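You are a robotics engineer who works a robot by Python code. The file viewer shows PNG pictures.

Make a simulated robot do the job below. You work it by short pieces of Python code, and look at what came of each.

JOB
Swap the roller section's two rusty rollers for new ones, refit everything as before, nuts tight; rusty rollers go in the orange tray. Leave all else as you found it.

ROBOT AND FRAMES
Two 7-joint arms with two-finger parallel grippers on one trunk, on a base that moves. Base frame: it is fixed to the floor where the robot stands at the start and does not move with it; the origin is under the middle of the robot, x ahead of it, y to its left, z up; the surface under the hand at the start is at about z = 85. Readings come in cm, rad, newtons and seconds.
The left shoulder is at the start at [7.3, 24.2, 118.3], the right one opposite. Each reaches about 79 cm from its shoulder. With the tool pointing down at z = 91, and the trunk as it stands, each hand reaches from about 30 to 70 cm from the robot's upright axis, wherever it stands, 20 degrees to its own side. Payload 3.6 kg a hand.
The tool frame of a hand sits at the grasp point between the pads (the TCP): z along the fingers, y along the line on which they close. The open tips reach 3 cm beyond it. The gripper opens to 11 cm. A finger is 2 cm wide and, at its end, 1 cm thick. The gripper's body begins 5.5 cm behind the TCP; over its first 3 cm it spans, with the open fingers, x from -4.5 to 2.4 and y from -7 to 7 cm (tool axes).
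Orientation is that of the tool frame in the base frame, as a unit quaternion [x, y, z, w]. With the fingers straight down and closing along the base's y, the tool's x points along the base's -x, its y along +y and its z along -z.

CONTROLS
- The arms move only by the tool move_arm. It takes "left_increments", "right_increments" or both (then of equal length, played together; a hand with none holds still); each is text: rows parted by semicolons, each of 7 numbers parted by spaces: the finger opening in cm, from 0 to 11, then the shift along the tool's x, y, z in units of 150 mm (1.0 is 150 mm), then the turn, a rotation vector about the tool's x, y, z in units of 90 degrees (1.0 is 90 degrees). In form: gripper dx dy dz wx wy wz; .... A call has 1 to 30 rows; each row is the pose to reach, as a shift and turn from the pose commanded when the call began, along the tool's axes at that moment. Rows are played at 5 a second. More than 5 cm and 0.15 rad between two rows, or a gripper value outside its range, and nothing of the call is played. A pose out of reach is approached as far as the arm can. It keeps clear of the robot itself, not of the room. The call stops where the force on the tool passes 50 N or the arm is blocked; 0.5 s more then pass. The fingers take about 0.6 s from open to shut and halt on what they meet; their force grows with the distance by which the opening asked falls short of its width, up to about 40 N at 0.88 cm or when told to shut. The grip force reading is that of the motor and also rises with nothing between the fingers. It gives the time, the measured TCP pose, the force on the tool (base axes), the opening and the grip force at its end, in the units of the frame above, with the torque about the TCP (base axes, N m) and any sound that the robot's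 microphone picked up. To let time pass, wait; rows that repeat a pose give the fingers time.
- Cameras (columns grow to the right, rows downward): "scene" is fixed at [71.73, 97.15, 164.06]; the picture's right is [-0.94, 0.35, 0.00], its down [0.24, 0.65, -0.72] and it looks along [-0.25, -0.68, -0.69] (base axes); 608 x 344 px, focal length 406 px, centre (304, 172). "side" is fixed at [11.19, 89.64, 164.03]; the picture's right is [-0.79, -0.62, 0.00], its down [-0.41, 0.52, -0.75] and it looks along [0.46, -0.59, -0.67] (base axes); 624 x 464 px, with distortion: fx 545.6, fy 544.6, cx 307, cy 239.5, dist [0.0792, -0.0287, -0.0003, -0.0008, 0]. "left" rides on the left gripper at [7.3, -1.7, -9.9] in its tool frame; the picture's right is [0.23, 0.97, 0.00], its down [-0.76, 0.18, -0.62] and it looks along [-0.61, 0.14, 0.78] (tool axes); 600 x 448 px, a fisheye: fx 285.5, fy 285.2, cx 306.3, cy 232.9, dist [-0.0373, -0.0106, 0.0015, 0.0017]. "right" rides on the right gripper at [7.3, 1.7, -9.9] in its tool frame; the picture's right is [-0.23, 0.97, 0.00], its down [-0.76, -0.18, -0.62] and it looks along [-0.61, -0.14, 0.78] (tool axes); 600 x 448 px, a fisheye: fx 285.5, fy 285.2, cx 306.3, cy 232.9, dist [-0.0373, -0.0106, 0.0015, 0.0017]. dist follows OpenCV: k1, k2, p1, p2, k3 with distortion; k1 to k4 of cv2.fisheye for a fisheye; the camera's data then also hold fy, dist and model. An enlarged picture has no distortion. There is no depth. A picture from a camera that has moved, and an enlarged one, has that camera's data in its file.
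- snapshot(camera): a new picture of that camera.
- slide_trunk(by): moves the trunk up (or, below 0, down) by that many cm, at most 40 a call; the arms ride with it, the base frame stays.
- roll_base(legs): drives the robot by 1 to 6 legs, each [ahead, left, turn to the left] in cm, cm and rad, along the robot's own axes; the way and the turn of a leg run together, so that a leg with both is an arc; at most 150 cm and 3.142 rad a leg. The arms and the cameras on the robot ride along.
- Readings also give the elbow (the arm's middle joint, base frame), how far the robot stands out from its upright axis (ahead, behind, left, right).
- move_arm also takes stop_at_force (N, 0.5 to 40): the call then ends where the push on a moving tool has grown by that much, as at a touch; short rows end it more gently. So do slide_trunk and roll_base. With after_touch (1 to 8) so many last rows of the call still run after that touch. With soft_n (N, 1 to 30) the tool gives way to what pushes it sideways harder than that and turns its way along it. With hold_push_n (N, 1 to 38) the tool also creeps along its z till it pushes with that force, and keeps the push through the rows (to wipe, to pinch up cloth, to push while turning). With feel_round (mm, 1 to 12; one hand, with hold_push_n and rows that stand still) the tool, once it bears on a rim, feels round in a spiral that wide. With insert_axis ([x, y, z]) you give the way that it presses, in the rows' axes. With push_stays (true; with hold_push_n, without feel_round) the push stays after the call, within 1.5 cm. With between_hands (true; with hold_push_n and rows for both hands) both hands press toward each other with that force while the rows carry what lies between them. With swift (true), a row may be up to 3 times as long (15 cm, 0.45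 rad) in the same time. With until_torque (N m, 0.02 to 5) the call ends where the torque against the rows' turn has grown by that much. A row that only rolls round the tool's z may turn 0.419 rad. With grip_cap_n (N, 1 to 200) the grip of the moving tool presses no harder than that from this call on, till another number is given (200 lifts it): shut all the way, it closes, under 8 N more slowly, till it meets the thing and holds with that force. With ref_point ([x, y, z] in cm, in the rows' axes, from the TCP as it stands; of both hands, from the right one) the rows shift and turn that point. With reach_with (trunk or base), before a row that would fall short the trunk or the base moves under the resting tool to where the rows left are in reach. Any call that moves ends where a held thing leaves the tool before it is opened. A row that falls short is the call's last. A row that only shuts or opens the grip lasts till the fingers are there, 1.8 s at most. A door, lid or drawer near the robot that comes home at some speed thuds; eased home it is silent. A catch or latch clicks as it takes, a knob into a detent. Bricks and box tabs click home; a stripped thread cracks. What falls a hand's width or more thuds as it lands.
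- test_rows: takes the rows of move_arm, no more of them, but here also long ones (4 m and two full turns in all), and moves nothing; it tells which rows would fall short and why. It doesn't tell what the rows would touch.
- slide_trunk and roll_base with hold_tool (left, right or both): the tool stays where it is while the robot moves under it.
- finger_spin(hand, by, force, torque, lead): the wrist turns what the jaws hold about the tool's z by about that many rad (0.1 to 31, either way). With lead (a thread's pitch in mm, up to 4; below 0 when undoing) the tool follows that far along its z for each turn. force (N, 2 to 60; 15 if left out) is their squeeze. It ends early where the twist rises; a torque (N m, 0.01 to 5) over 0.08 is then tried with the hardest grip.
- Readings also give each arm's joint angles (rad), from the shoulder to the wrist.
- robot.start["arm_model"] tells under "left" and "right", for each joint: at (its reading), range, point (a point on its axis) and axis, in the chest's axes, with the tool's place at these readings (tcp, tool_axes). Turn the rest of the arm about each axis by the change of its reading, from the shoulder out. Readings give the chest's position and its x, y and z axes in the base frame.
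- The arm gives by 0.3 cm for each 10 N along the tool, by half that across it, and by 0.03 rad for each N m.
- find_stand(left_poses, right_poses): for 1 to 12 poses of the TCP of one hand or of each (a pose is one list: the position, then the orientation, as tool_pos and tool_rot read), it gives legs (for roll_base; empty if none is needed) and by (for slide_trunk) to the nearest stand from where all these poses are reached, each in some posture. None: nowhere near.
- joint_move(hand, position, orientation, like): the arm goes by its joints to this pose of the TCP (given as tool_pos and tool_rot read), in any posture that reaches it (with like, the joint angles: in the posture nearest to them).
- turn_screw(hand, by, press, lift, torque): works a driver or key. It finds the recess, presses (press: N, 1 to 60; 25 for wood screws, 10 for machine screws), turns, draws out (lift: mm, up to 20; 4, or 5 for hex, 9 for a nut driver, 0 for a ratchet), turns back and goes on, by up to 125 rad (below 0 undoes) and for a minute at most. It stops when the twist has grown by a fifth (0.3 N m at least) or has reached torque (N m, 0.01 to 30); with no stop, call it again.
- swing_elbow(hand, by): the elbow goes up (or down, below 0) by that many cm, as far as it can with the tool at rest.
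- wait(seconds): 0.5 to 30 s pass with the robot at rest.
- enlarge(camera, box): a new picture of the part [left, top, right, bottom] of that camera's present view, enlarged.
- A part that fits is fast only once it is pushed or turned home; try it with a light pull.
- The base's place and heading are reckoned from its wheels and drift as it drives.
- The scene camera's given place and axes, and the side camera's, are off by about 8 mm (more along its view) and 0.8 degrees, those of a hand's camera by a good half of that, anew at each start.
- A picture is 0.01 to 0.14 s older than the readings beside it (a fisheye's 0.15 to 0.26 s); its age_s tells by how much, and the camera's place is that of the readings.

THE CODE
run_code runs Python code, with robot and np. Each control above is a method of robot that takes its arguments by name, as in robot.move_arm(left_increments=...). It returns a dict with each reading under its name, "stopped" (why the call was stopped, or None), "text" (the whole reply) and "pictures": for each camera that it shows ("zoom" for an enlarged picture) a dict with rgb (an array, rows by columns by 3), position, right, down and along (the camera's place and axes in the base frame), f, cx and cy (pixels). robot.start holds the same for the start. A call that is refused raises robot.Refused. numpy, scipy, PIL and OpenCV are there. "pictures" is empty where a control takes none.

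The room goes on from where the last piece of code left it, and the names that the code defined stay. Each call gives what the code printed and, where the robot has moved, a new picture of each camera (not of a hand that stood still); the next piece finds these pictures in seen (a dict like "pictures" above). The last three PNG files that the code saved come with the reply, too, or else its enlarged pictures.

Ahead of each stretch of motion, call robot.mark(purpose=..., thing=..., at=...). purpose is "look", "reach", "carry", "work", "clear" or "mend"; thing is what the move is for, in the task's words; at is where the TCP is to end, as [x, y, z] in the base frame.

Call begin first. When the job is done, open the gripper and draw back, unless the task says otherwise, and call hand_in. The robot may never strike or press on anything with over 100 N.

Request:
begin()

```text
The code runs in /workdir/runs/start0.
time: 0.0
left_tool_pos: [29.77, 39.94, 108.93]
left_tool_rot: [0.001, 1.0, 0.001, 0.0]
left_contact_force: [0.3, 0.0, -1.1]
left_moment: [-0.01, 0.01, -0.01]
left_gripper_width: 10.98
left_finger_force: 0.1
left_joint angles: [-0.403, 1.459, 0.997, 2.334, 2.841, -2.553, 1.756]
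left_elbow: [8.04, 55.6, 116.4]
right_tool_pos: [47.2, 0.86, 112.66]
right_tool_rot: [0.0, 1.0, 0.0, 0.0]
right_contact_force: [-0.4, -0.4, 0.4]
right_moment: [0.0, 0.01, -0.02]
right_gripper_width: 10.98
right_finger_force: 0.1
right_joint angles: [2.14, 0.148, -1.7, 1.445, -1.763, 1.902, -2.485]
right_elbow: [35.8, -25.93, 130.93]
trunk travel left (down, up): [-29.9, 46.4]
robot x, y, heading: [0.02, 0.27, -0.005]
stands out: [53.0, 27.0, 62.3, 32.2]
chest position: [5.36, -0.0, 118.45]
chest axes: [[0.9889, 0.0, -0.1488], [0.0, 1.0, -0.0002], [0.1488, 0.0002, 0.9889]]
at 0 s; pictures: scene, right, left, side
```

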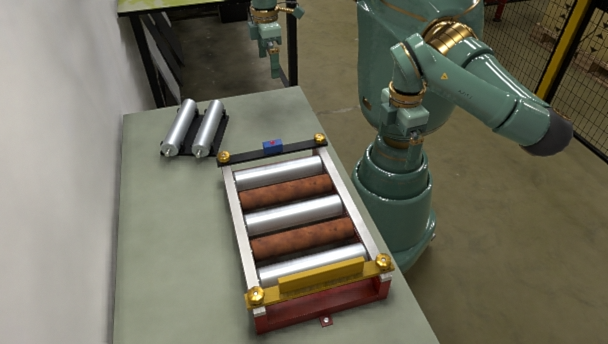

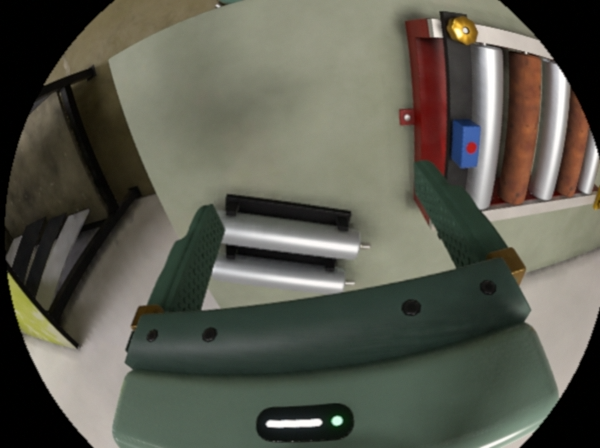

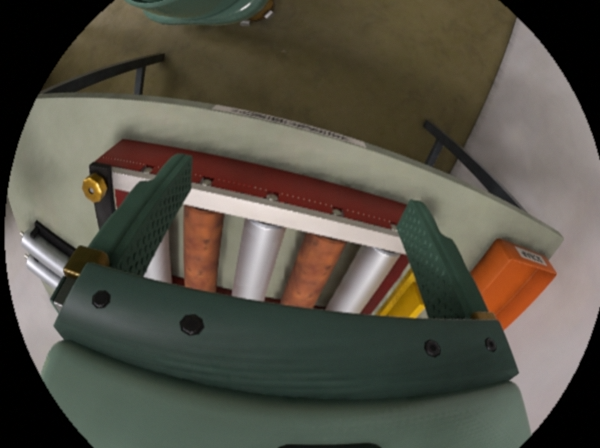

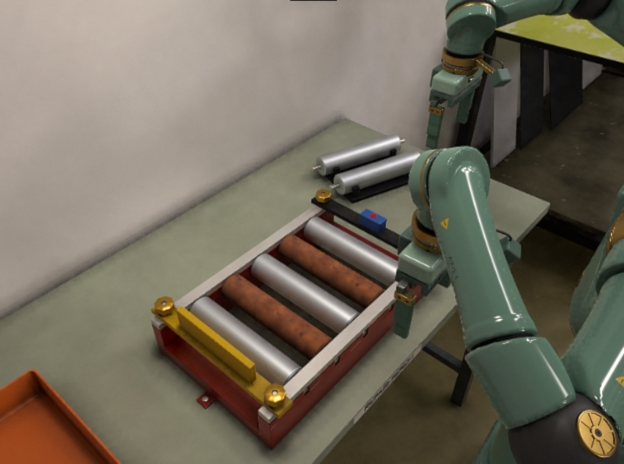

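```python
import numpy as np, cv2, json
from PIL import Image
def save(p,name):
    Image.fromarray(np.asarray(p['rgb']).astype(np.uint8)).save(name)
print(robot.start.keys())
print({k:(v if k!='rgb' else v.shape) for k,v in robot.start['pictures']['side'].items()})
print(robot.start['arm_model'])
r=robot.enlarge(camera='scene',box=[200,110,410,344]); Z1=r['pictures']['zoom']; save(Z1,'z1.png')
print({k:(v if k!='rgb' else v.shape) for k,v in Z1.items()})
r=robot.enlarge(camera='side',box=[130,170,430,460]); Z2=r['pictures']['zoom']; save(Z2,'z2.png')
r=robot.enlarge(camera='side',box=[290,110,440,260]); Z3=r['pictures']['zoom']; save(Z3,'z3.png')
```

```text
dict_keys(['stopped', 'text', 'time', 'left_tool_pos', 'left_tool_rot', 'left_contact_force', 'left_moment', 'left_gripper_width', 'left_finger_force', 'left_joint angles', 'left_elbow', 'right_tool_pos', 'right_tool_rot', 'right_contact_force', 'right_moment', 'right_gripper_width', 'right_finger_force', 'right_joint angles', 'right_elbow', 'trunk travel left (down, up)', 'robot x, y, heading', 'stands out', 'chest position', 'chest axes', 'pictures', 'arm_model'])
{'position': array([ 11.19,  89.64, 164.03]), 'right': array([-0.7876, -0.6162,  0.    ]), 'down': array([-0.4105,  0.5248, -0.7457]), 'along': array([ 0.4595, -0.5873, -0.6663]), 'f': 545.6, 'cx': 307.0, 'cy': 239.5, 'fy': 544.6, 'dist': array([ 0.0792, -0.0287, -0.0003, -0.0008,  0.    ]), 'model': 'radial', 'age_s': 0.024, 'rgb': (464, 624, 3)}
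{'left': {'at': [-0.403, 1.4584, 0.99693, 2.33403, 2.84209, -2.55307, 1.75528], 'range': [[-1.15192, 2.96706], [-0.40143, 2.56563], [-2.56563, 2.56563], [0.03491, 2.51327], [-2.86234, 2.86234], [-2.86234, 2.86234], [-3.00197, 3.00197]], 'point': [[1.94, 17.34, 0.02], [1.94, 24.15, 0.02], [1.53, 33.45, -0.94], [2.98, 55.43, -1.57], [10.34, 52.01, 3.69], [22.63, 39.89, 12.94], [23.45, 39.89, 7.5]], 'axis': [[0.0, -1.0, -0.0002], [0.9201, 0.0001, -0.3917], [0.0439, -0.9937, 0.103], [0.5614, -0.0607, -0.8253], [-0.6276, 0.6189, -0.4724], [-0.9162, 0.1597, 0.3676], [-0.1492, -0.0001, 0.9888]], 'slides': [False, False, False, False, False, False, False], 'tcp': [25.46, 39.89, -5.85], 'tool_axes': [[-0.9888, 0.001, -0.1492], [0.001, 1.0, 0.0002], [0.1492, 0.0001, -0.9888]]}, 'right': {'at': [2.13942, 0.14835, -1.6996, 1.44548, -1.76243, 1.90154, -2.48448], 'range': [[-1.15192, 2.96706], [-0.40143, 2.56563], [-2.56563, 2.56563], [0.03491, 2.51327], [-2.86234, 2.86234], [-2.86234, 2.86234], [-3.00197, 3.00197]], 'point': [[1.94, -17.39, 0.02], [1.94, -24.2, 0.02], [9.74, -25.58, 5.0], [28.5, -25.95, 16.56], [33.56, -17.94, 18.46], [39.35, 0.76, 19.2], [40.16, 0.76, 13.76]], 'axis': [[0.0, -1.0, -0.0002], [0.5389, 0.0002, -0.8424], [0.8331, -0.148, 0.5329], [-0.5184, 0.1268, 0.8457], [0.2954, 0.9546, 0.0379], [-0.4489, 0.6856, -0.5731], [0.1486, 0.0002, -0.9889]], 'slides': [False, False, False, False, False, False, False], 'tcp': [42.17, 0.76, 0.41], 'tool_axes': [[-0.9889, -0.0003, -0.1486], [-0.0003, 1.0, 0.0002], [0.1486, 0.0002, -0.9889]]}}
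{'position': array([ 71.73,  97.15, 164.06]), 'right': array([-0.9361,  0.3518,  0.    ]), 'down': array([ 0.2428,  0.646 , -0.7237]), 'along': array([-0.2546, -0.6774, -0.6901]), 'f': 597.6, 'cx': 302.5, 'cy': 91.1, 'age_s': 0.032, 'rgb': (344, 608, 3)}
at 0 s; pictures: z1.png, z2.png, z3.png
```

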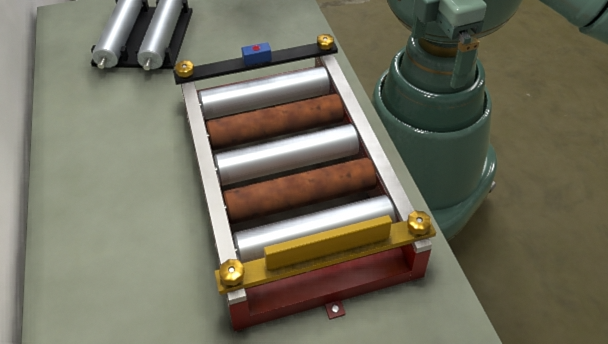

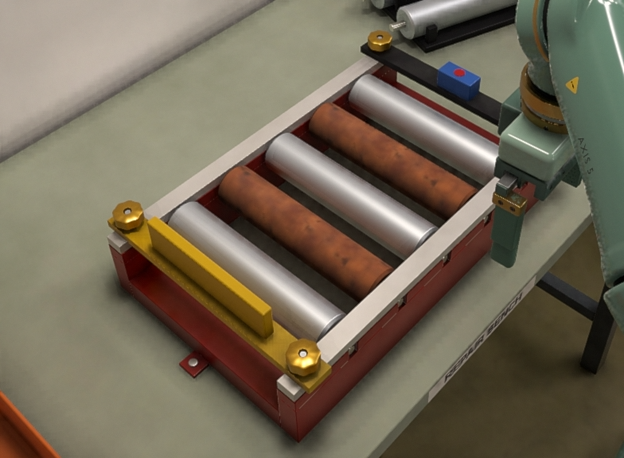

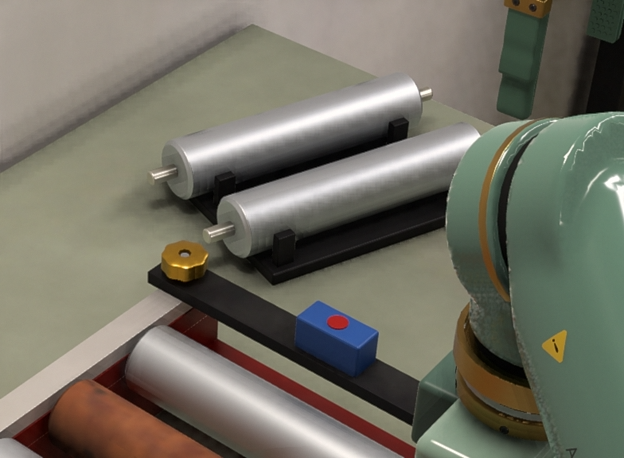

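```python
def zoom(cam,box,name=None,up=1):
    r=robot.enlarge(camera=cam,box=box); z=r['pictures']['zoom']
    if name:
        im=Image.fromarray(np.asarray(z['rgb']).astype(np.uint8))
        if up!=1: im=im.resize((im.width*up,im.height*up),Image.LANCZOS)
        im.save(name)
    return z
A=zoom('side',[235,360,325,455],'a.png',2)
B=zoom('side',[135,280,235,370],'b.png',2)
C=zoom('side',[285,170,385,250],'c.png',2)
```

```text
at 0 s; pictures: a.png, b.png, c.png
```

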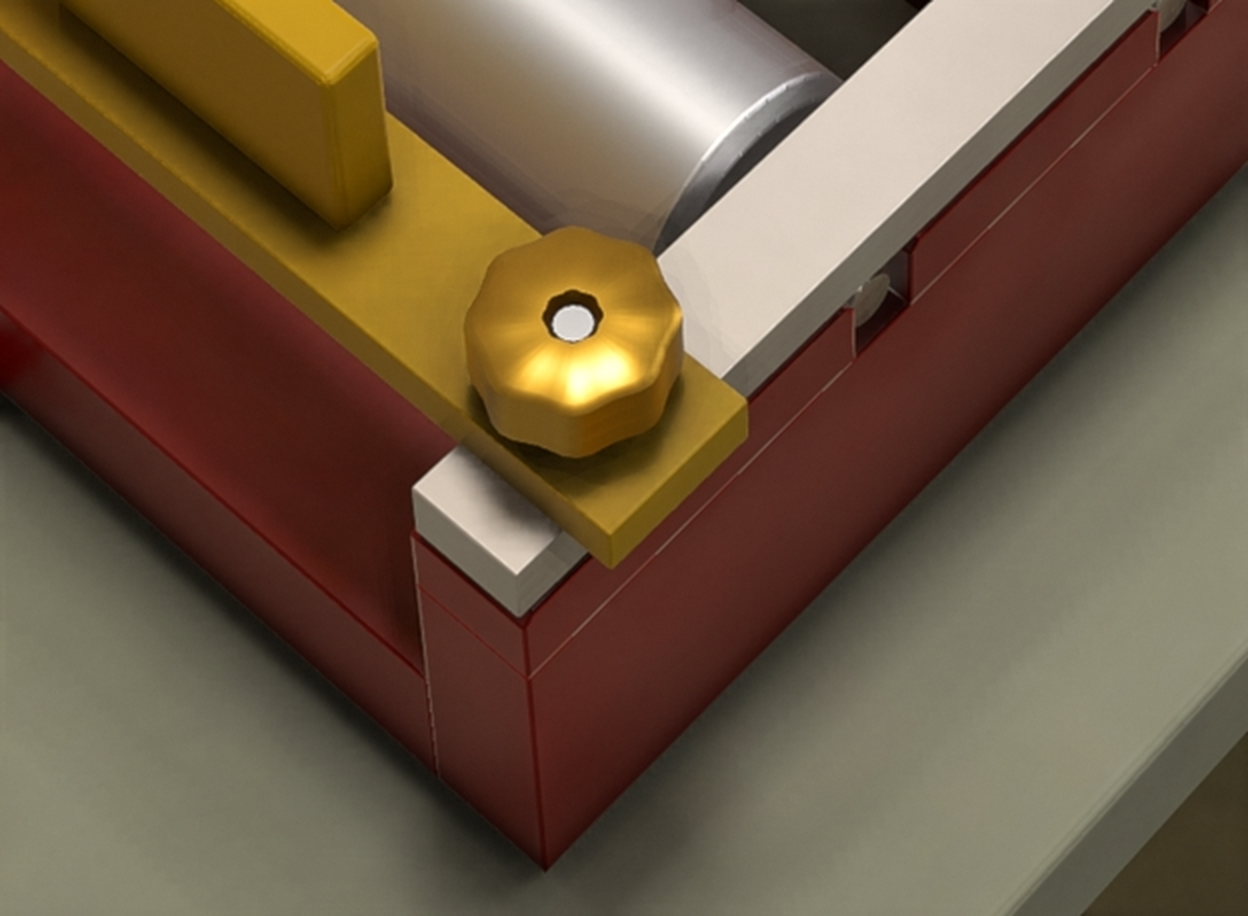

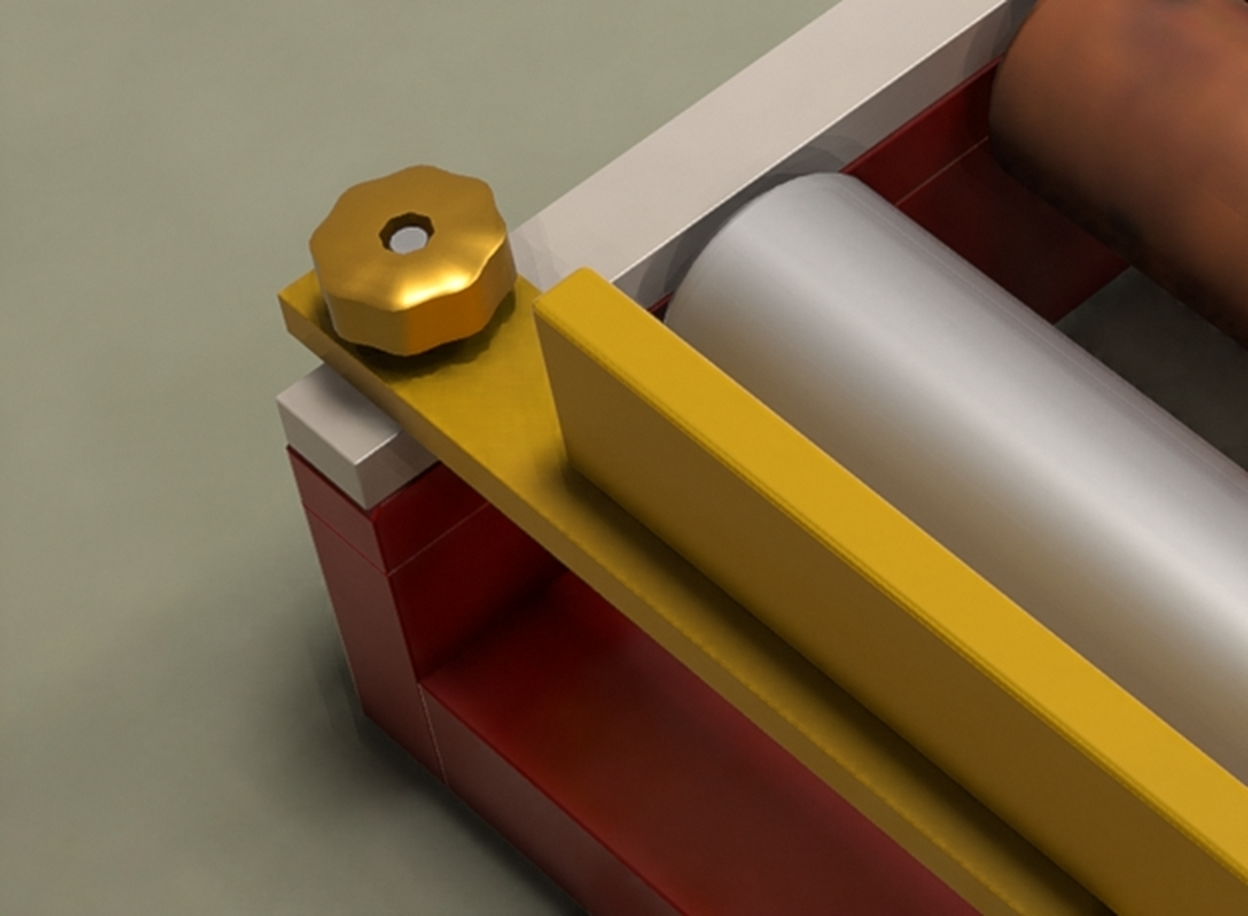

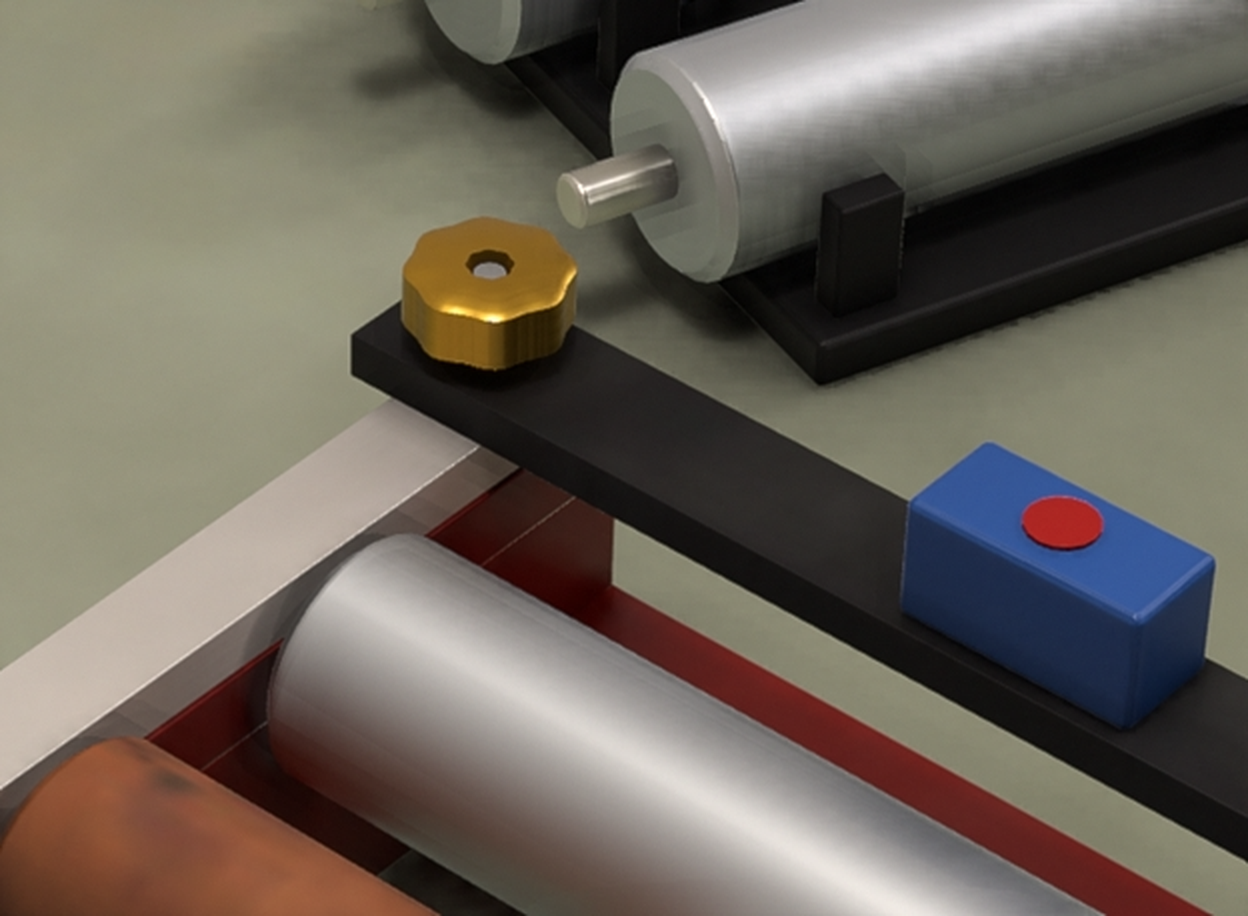

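```python
D=zoom('scene',[235,270,345,340],'a.png',2)
E=zoom('scene',[305,235,415,310],'b.png',2)
F=zoom('scene',[205,120,345,200],'c.png',2)
```

```text
at 0 s; pictures: a.png, b.png, c.png
```

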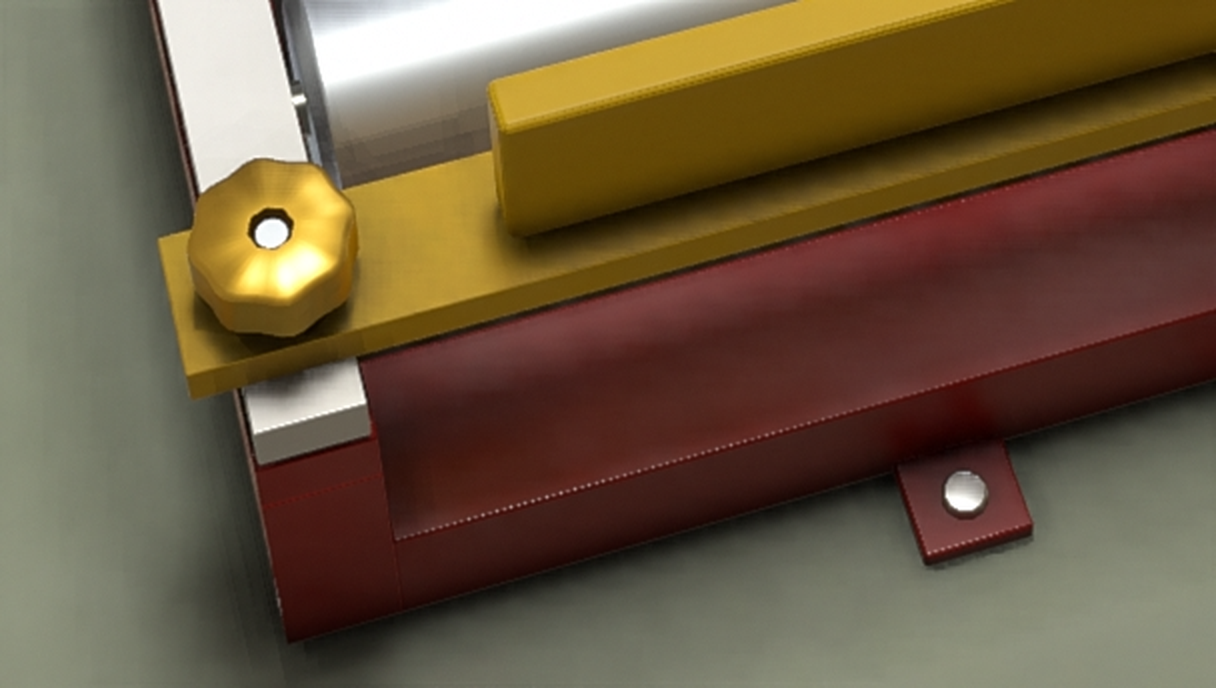

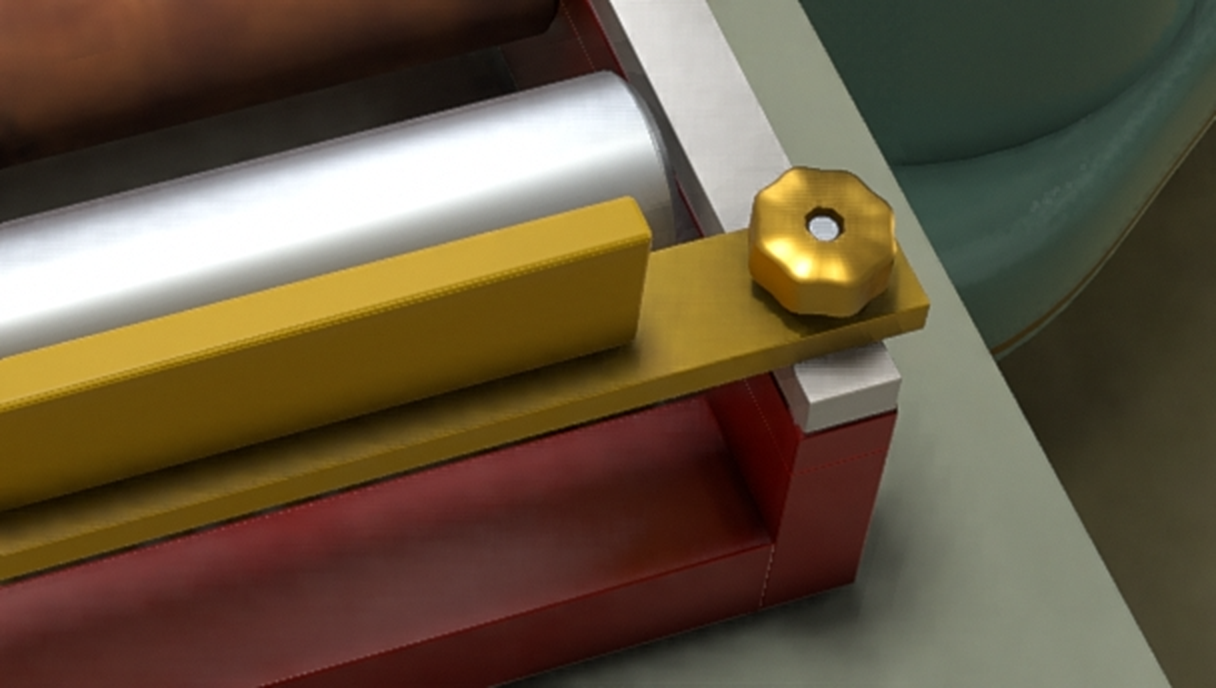

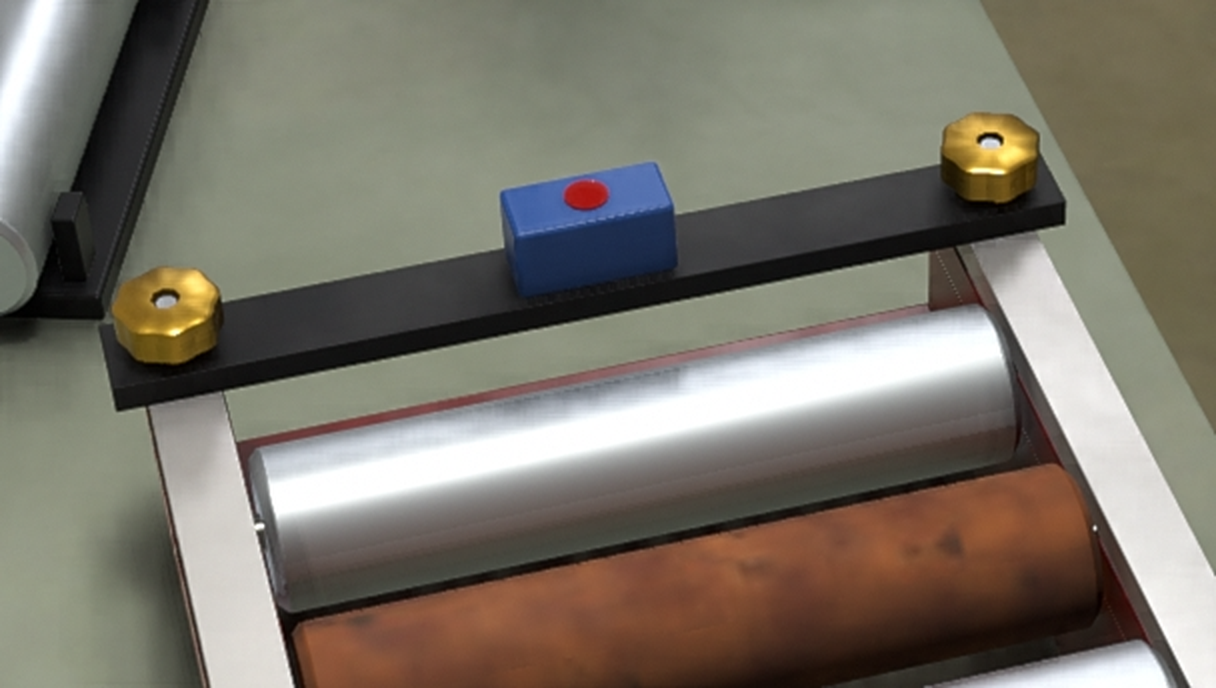

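```python
from scipy.spatial.transform import Rotation as Rot
from scipy.optimize import least_squares
np.set_printoptions(precision=2,suppress=True,linewidth=160)
def camR(p): return np.array([p['right'],p['down'],p['along']],float).T
def ray(p,u,v):
    f=p['f']; fy=p.get('fy',f)
    m=p.get('model',None)
    if m is None or 'dist' not in p:
        d=np.array([(u-p['cx'])/f,(v-p['cy'])/fy,1.])
    else:
        K=np.array([[f,0,p['cx']],[0,fy,p['cy']],[0,0,1.]])
        pt=np.array([[[u,v]]],float)
        if m=='radial': x=cv2.undistortPoints(pt,K,np.array(p['dist'],float))[0,0]; d=np.array([x[0],x[1],1.])
        else:
            x=(u-p['cx'])/f; y=(v-p['cy'])/fy; td=np.hypot(x,y); k=p['dist']; t=td
            for i in range(20): t=td/(1+k[0]*t**2+k[1]*t**4+k[2]*t**6+k[3]*t**8)
            d=np.array([x/td*np.sin(t),y/td*np.sin(t),np.cos(t)])
    d=camR(p)@d
    return np.array(p['position'],float),d/np.linalg.norm(d)
def proj(p,P):
    P=np.atleast_2d(np.array(P,float)); c=(P-np.array(p['position']))@camR(p)
    f=p['f']; fy=p.get('fy',f); m=p.get('model',None)
    if m is None or 'dist' not in p:
        x=c[:,0]/c[:,2]; y=c[:,1]/c[:,2]
    elif m=='radial':
        x=c[:,0]/c[:,2]; y=c[:,1]/c[:,2]; k=p['dist']; r2=x*x+y*y; s=1+k[0]*r2+k[1]*r2**2+k[4]*r2**3
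        x,y=x*s+2*k[2]*x*y+k[3]*(r2+2*x*x), y*s+k[2]*(r2+2*y*y)+2*k[3]*x*y
    else:
        r=np.hypot(c[:,0],c[:,1]); t=np.arctan2(r,c[:,2]); k=p['dist']; td=t*(1+k[0]*t**2+k[1]*t**4+k[2]*t**6+k[3]*t**8)
        x=c[:,0]/r*td; y=c[:,1]/r*td
    return np.c_[x*f+p['cx'],y*fy+p['cy']]
def tri(obs):
    A_=np.zeros((3,3)); b=np.zeros(3); rs=[]
    for p,u,v in obs:
        o,d=ray(p,u,v); M=np.eye(3)-np.outer(d,d); A_+=M; b+=M@o; rs.append((o,M))
    X=np.linalg.solve(A_,b)
    return X,[round(float(np.linalg.norm(M@(X-o))),2) for o,M in rs]
def onz(p,u,v,z):
    o,d=ray(p,u,v); return o+d*(z-o[2])/d[2]
def h(p,u,v,up=2): return (p,(u+.5)/up-.5,(v+.5)/up-.5)
S0=robot.start['pictures']
print({k:(v if k!='rgb' else v.shape) for k,v in S0['right'].items()})
print({k:(v if k!='rgb' else v.shape) for k,v in A.items()})
pts={
'stud1':[h(A,573,323),h(E,824,228)],
'stud2':[h(B,408,239),h(D,271,233)],
'stud3':[h(C,489,270),h(F,166,302)],
'stud4':[(S0['right'],465,30),h(F,990,144)],
'red':[h(C,1062,522),h(F,586,194)],
'frame1bot':[h(A,546,870),h(E,855,582)],
'frame2bot':[h(B,363,714),h(D,289,641)],
'strip1 top outer':[h(A,517,573),h(E,899,378)],
'strip1 top inner':[h(A,413,487),h(E,809,400)],
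'strip2 top outer':[h(B,277,401),h(D,253,433)],
'strip2 top inner':[h(B,356,462),h(D,367,403)],
'yel1 top':[h(A,612,531),h(E,929,304)],
'yel2 top':[h(B,279,295),h(D,188,375)],
'blk far top':[h(C,352,334),h(F,115,388)],
'blk far bot':[h(C,352,375),h(F,117,411)],
'fin top1':[h(A,329,84),h(E,650,233)],
'fin top2':[h(B,534,303),h(D,501,130)],
}
for k,o in pts.items(): print(k,*tri(o))
```

```text
{'position': array([ 39.97,   2.52, 122.54]), 'right': array([0.23, 0.97, 0.  ]), 'down': array([ 0.76, -0.18,  0.62]), 'along': array([ 0.61, -0.14, -0.78]), 'f': 285.5, 'cx': 306.3, 'cy': 232.9, 'fy': 285.2, 'dist': array([-0.04, -0.01,  0.  ,  0.  ]), 'model': 'fisheye', 'age_s': 0.177, 'rgb': (448, 600, 3)}
{'position': array([ 11.19,  89.64, 164.03]), 'right': array([-0.79, -0.62,  0.  ]), 'down': array([-0.41,  0.52, -0.75]), 'along': array([ 0.46, -0.59, -0.67]), 'f': 2676.2, 'cx': 443.5, 'cy': -589.1, 'age_s': 0.024, 'rgb': (458, 624, 3)}
stud1 [41.04 59.22 96.77] [0.56, 0.56]
stud2 [66.47 57.27 96.24] [0.47, 0.47]
stud3 [63.6  17.5  96.57] [0.33, 0.33]
stud4 [38.75 18.81 95.88] [0.81, 0.81]
red [50.95 18.53 97.81] [0.34, 0.34]
frame1bot [40.04 61.79 85.77] [0.67, 0.67]
frame2bot [67.74 59.72 85.22] [0.52, 0.52]
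strip1 top outer [40.19 61.66 94.14] [0.61, 0.61]
strip1 top inner [42.27 61.51 94.17] [0.56, 0.56]
strip2 top outer [67.7  59.59 93.53] [0.46, 0.46]
strip2 top inner [65.54 59.78 93.7 ] [0.53, 0.53]
yel1 top [39.13 60.76 95.16] [0.63, 0.63]
yel2 top [68.59 58.56 94.55] [0.48, 0.48]
blk far top [65.63 18.85 94.98] [0.34, 0.34]
blk far bot [65.7  18.75 93.97] [0.33, 0.33]
fin top1 [45.44 59.3  98.89] [0.5, 0.5]
fin top2 [62.08 58.05 98.51] [0.47, 0.47]
at 0 s; pictures: none, as the robot has not moved
```

```python
G=zoom('right',[390,0,520,130],'a.png',2)
H=zoom('right',[380,90,600,240],'b.png',2)
I=zoom('right',[200,170,400,310],'c.png',2)
for z in (G,H,I): print({k:(v if k!='rgb' else v.shape) for k,v in z.items()})
```

```text
{'position': array([ 39.97,   2.52, 122.54]), 'right': array([0.23, 0.97, 0.  ]), 'down': array([ 0.76, -0.18,  0.62]), 'along': array([ 0.61, -0.14, -0.78]), 'f': 328.7, 'cx': -105.1, 'cy': 704.8, 'age_s': 0.177, 'rgb': (600, 600, 3)}
{'position': array([ 39.97,   2.52, 122.54]), 'right': array([0.23, 0.97, 0.  ]), 'down': array([ 0.76, -0.18,  0.62]), 'along': array([ 0.61, -0.14, -0.78]), 'f': 273.9, 'cx': 12.4, 'cy': 587.3, 'age_s': 0.177, 'rgb': (600, 600, 3)}
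{'position': array([ 39.97,   2.52, 122.54]), 'right': array([0.23, 0.97, 0.  ]), 'down': array([ 0.76, -0.18,  0.62]), 'along': array([ 0.61, -0.14, -0.78]), 'f': 792.8, 'cx': 320.7, 'cy': 277.4, 'age_s': 0.177, 'rgb': (600, 600, 3)}
at 0 s; pictures: a.png, b.png, c.png
```

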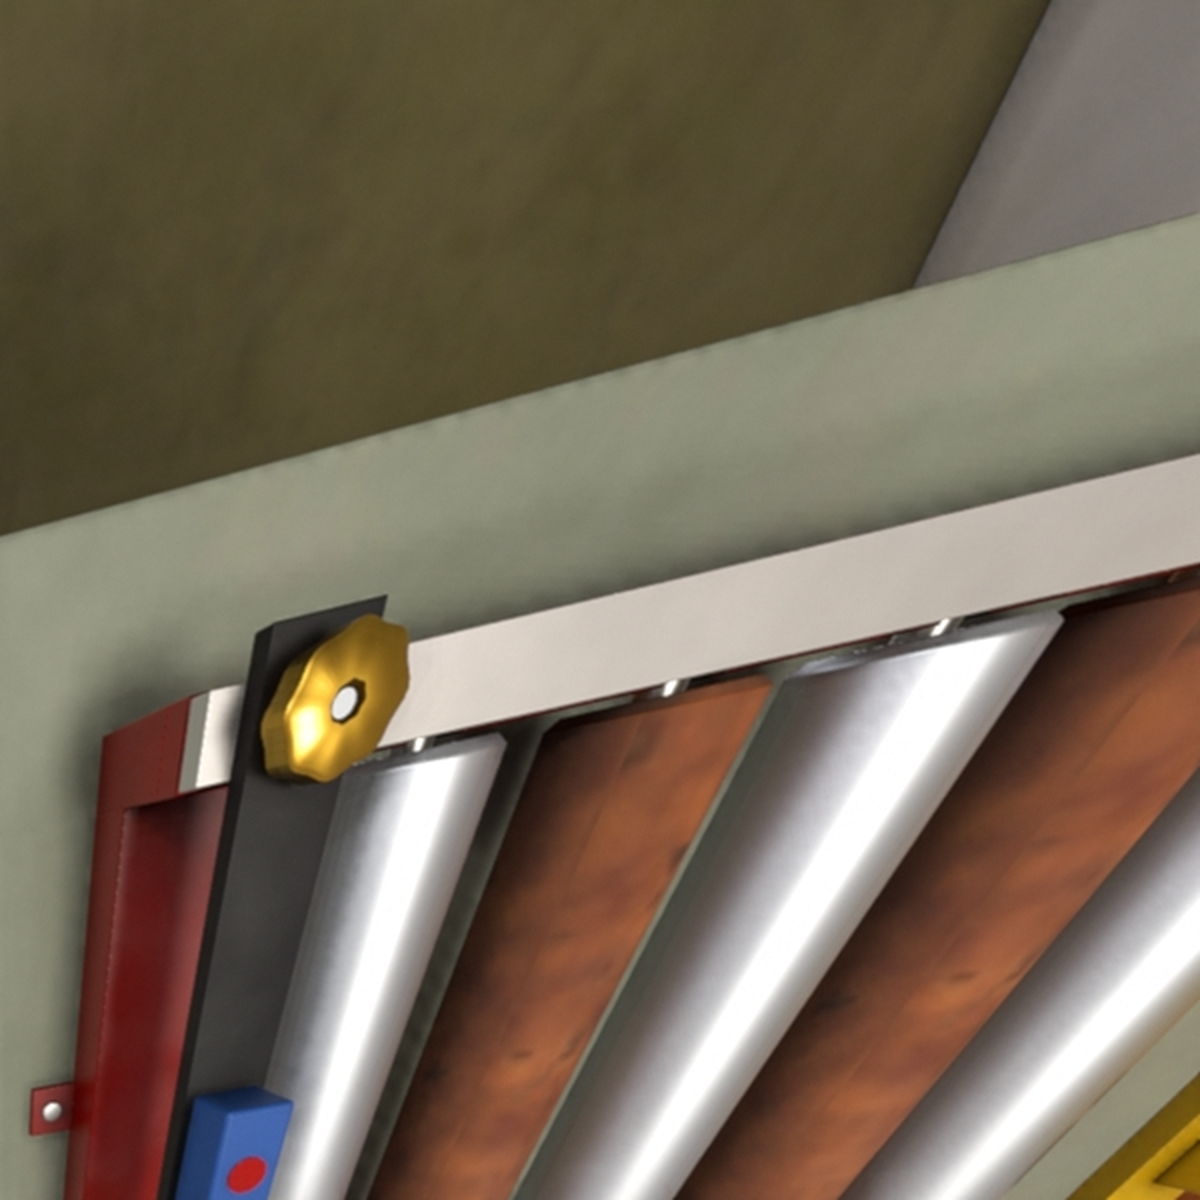

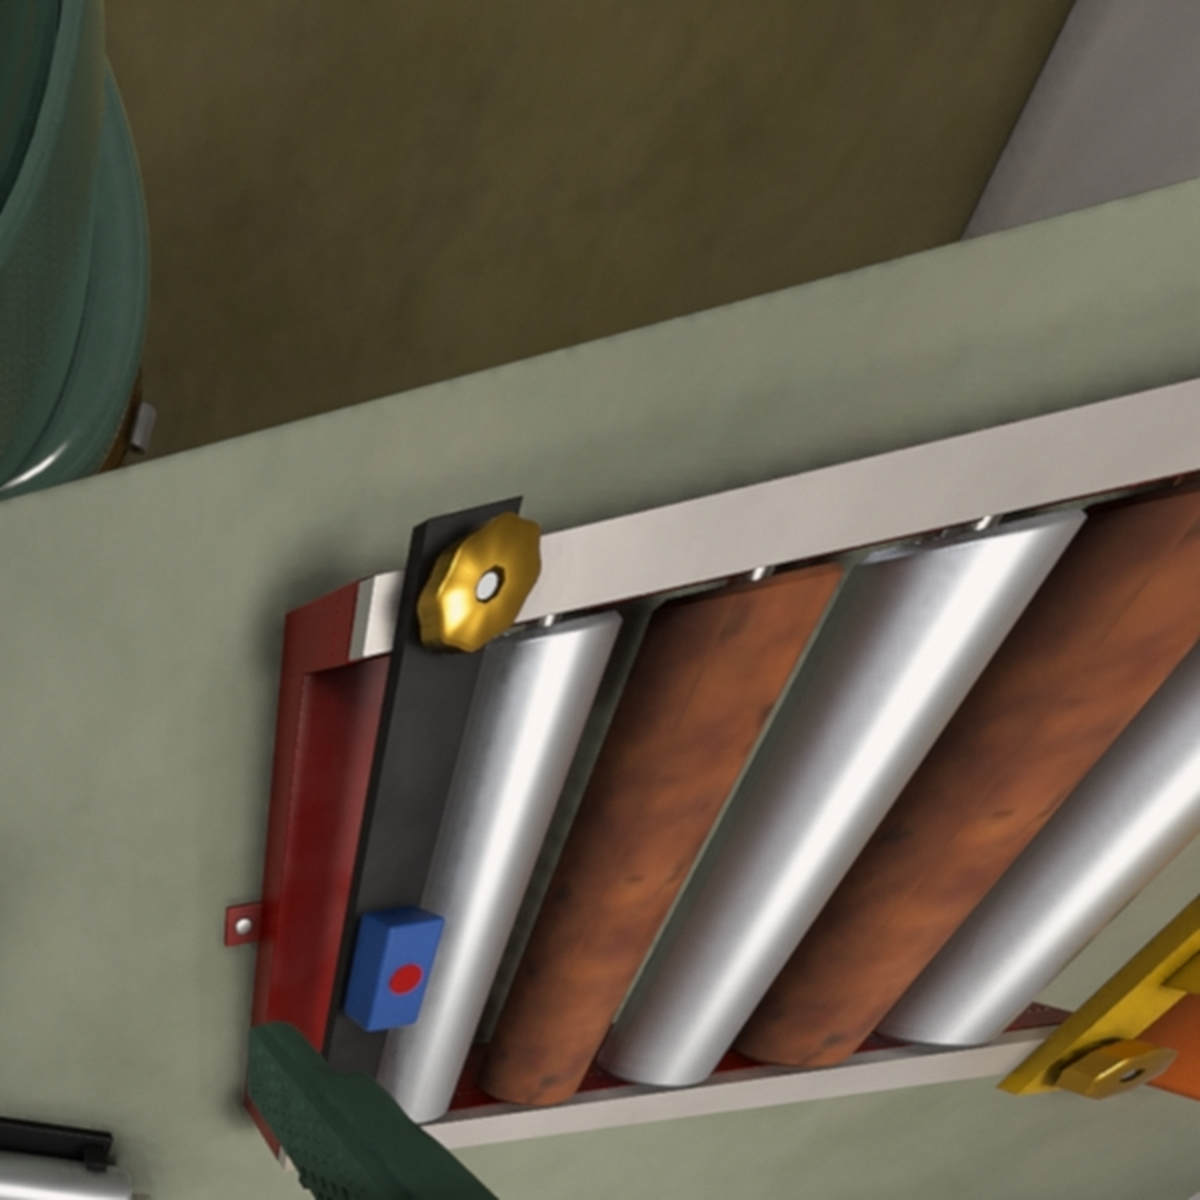

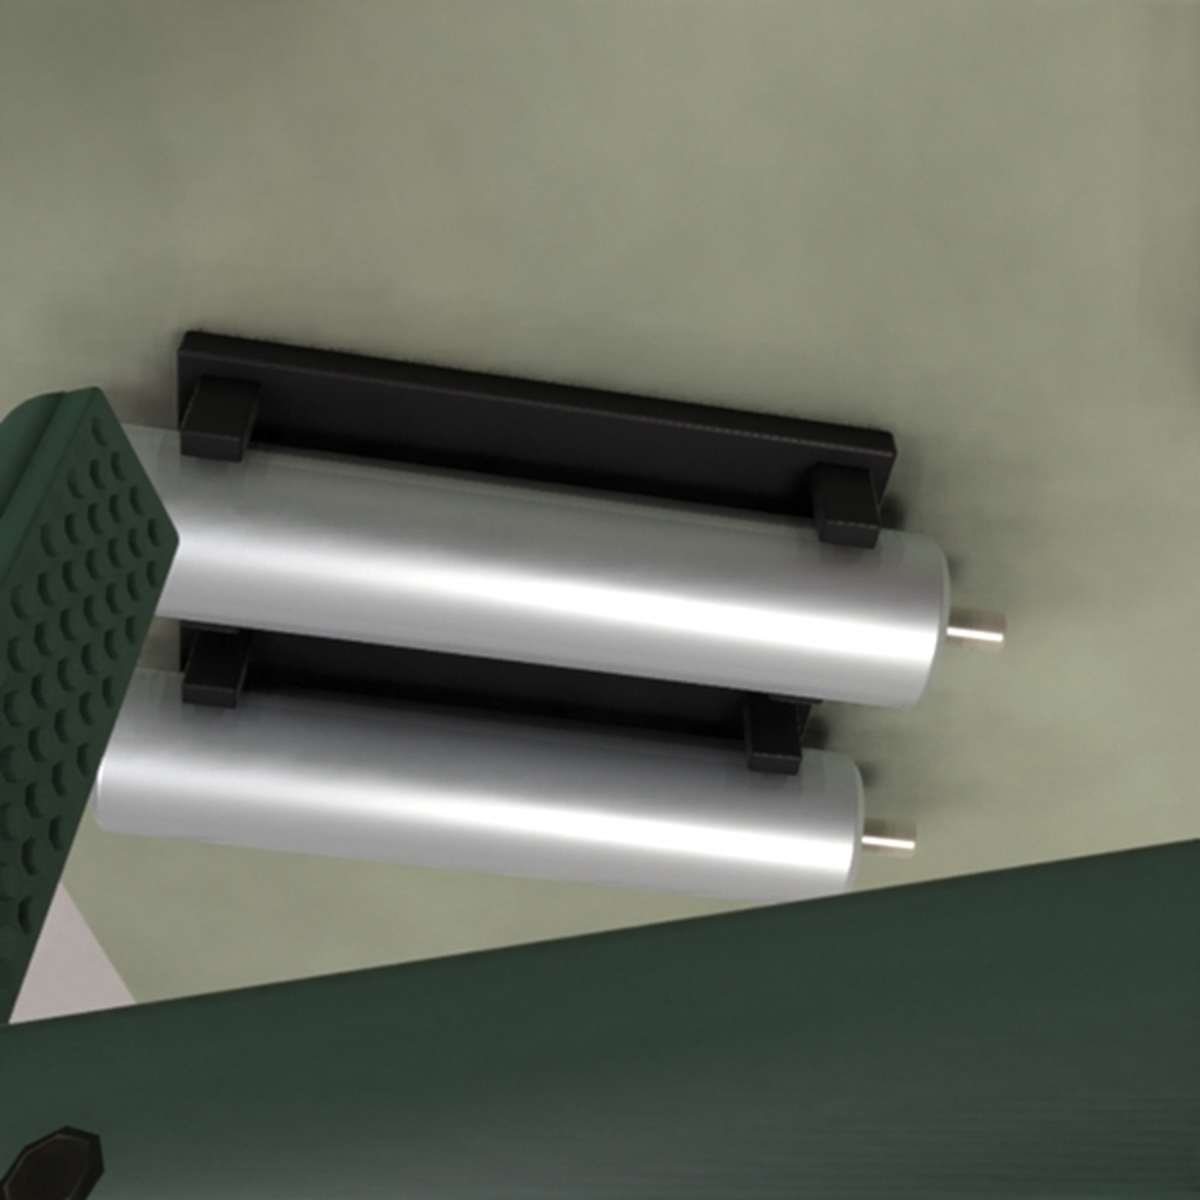

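```python
J=zoom('left',[60,130,230,260],'a.png',2)
K=zoom('left',[180,150,420,320],'b.png',2)
L=zoom('left',[420,190,580,340],'c.png',2)
for z in (J,K,L): print({k:(v if k!='rgb' else v.shape) for k,v in z.items()})
```

```text
{'position': array([ 22.38,  38.12, 118.87]), 'right': array([-0.23,  0.97,  0.  ]), 'down': array([0.76, 0.18, 0.62]), 'along': array([ 0.61,  0.14, -0.78]), 'f': 550.4, 'cx': 751.4, 'cy': 419.0, 'age_s': 0.247, 'rgb': (600, 600, 3)}
{'position': array([ 22.38,  38.12, 118.87]), 'right': array([-0.23,  0.97,  0.  ]), 'down': array([0.76, 0.18, 0.62]), 'along': array([ 0.61,  0.14, -0.78]), 'f': 639.0, 'cx': 318.1, 'cy': 294.1, 'age_s': 0.247, 'rgb': (600, 600, 3)}
{'position': array([ 22.38,  38.12, 118.87]), 'right': array([-0.23,  0.97,  0.  ]), 'down': array([0.76, 0.18, 0.62]), 'along': array([ 0.61,  0.14, -0.78]), 'f': 445.4, 'cx': -189.9, 'cy': 201.1, 'age_s': 0.247, 'rgb': (600, 600, 3)}
at 0 s; pictures: a.png, b.png, c.png
```

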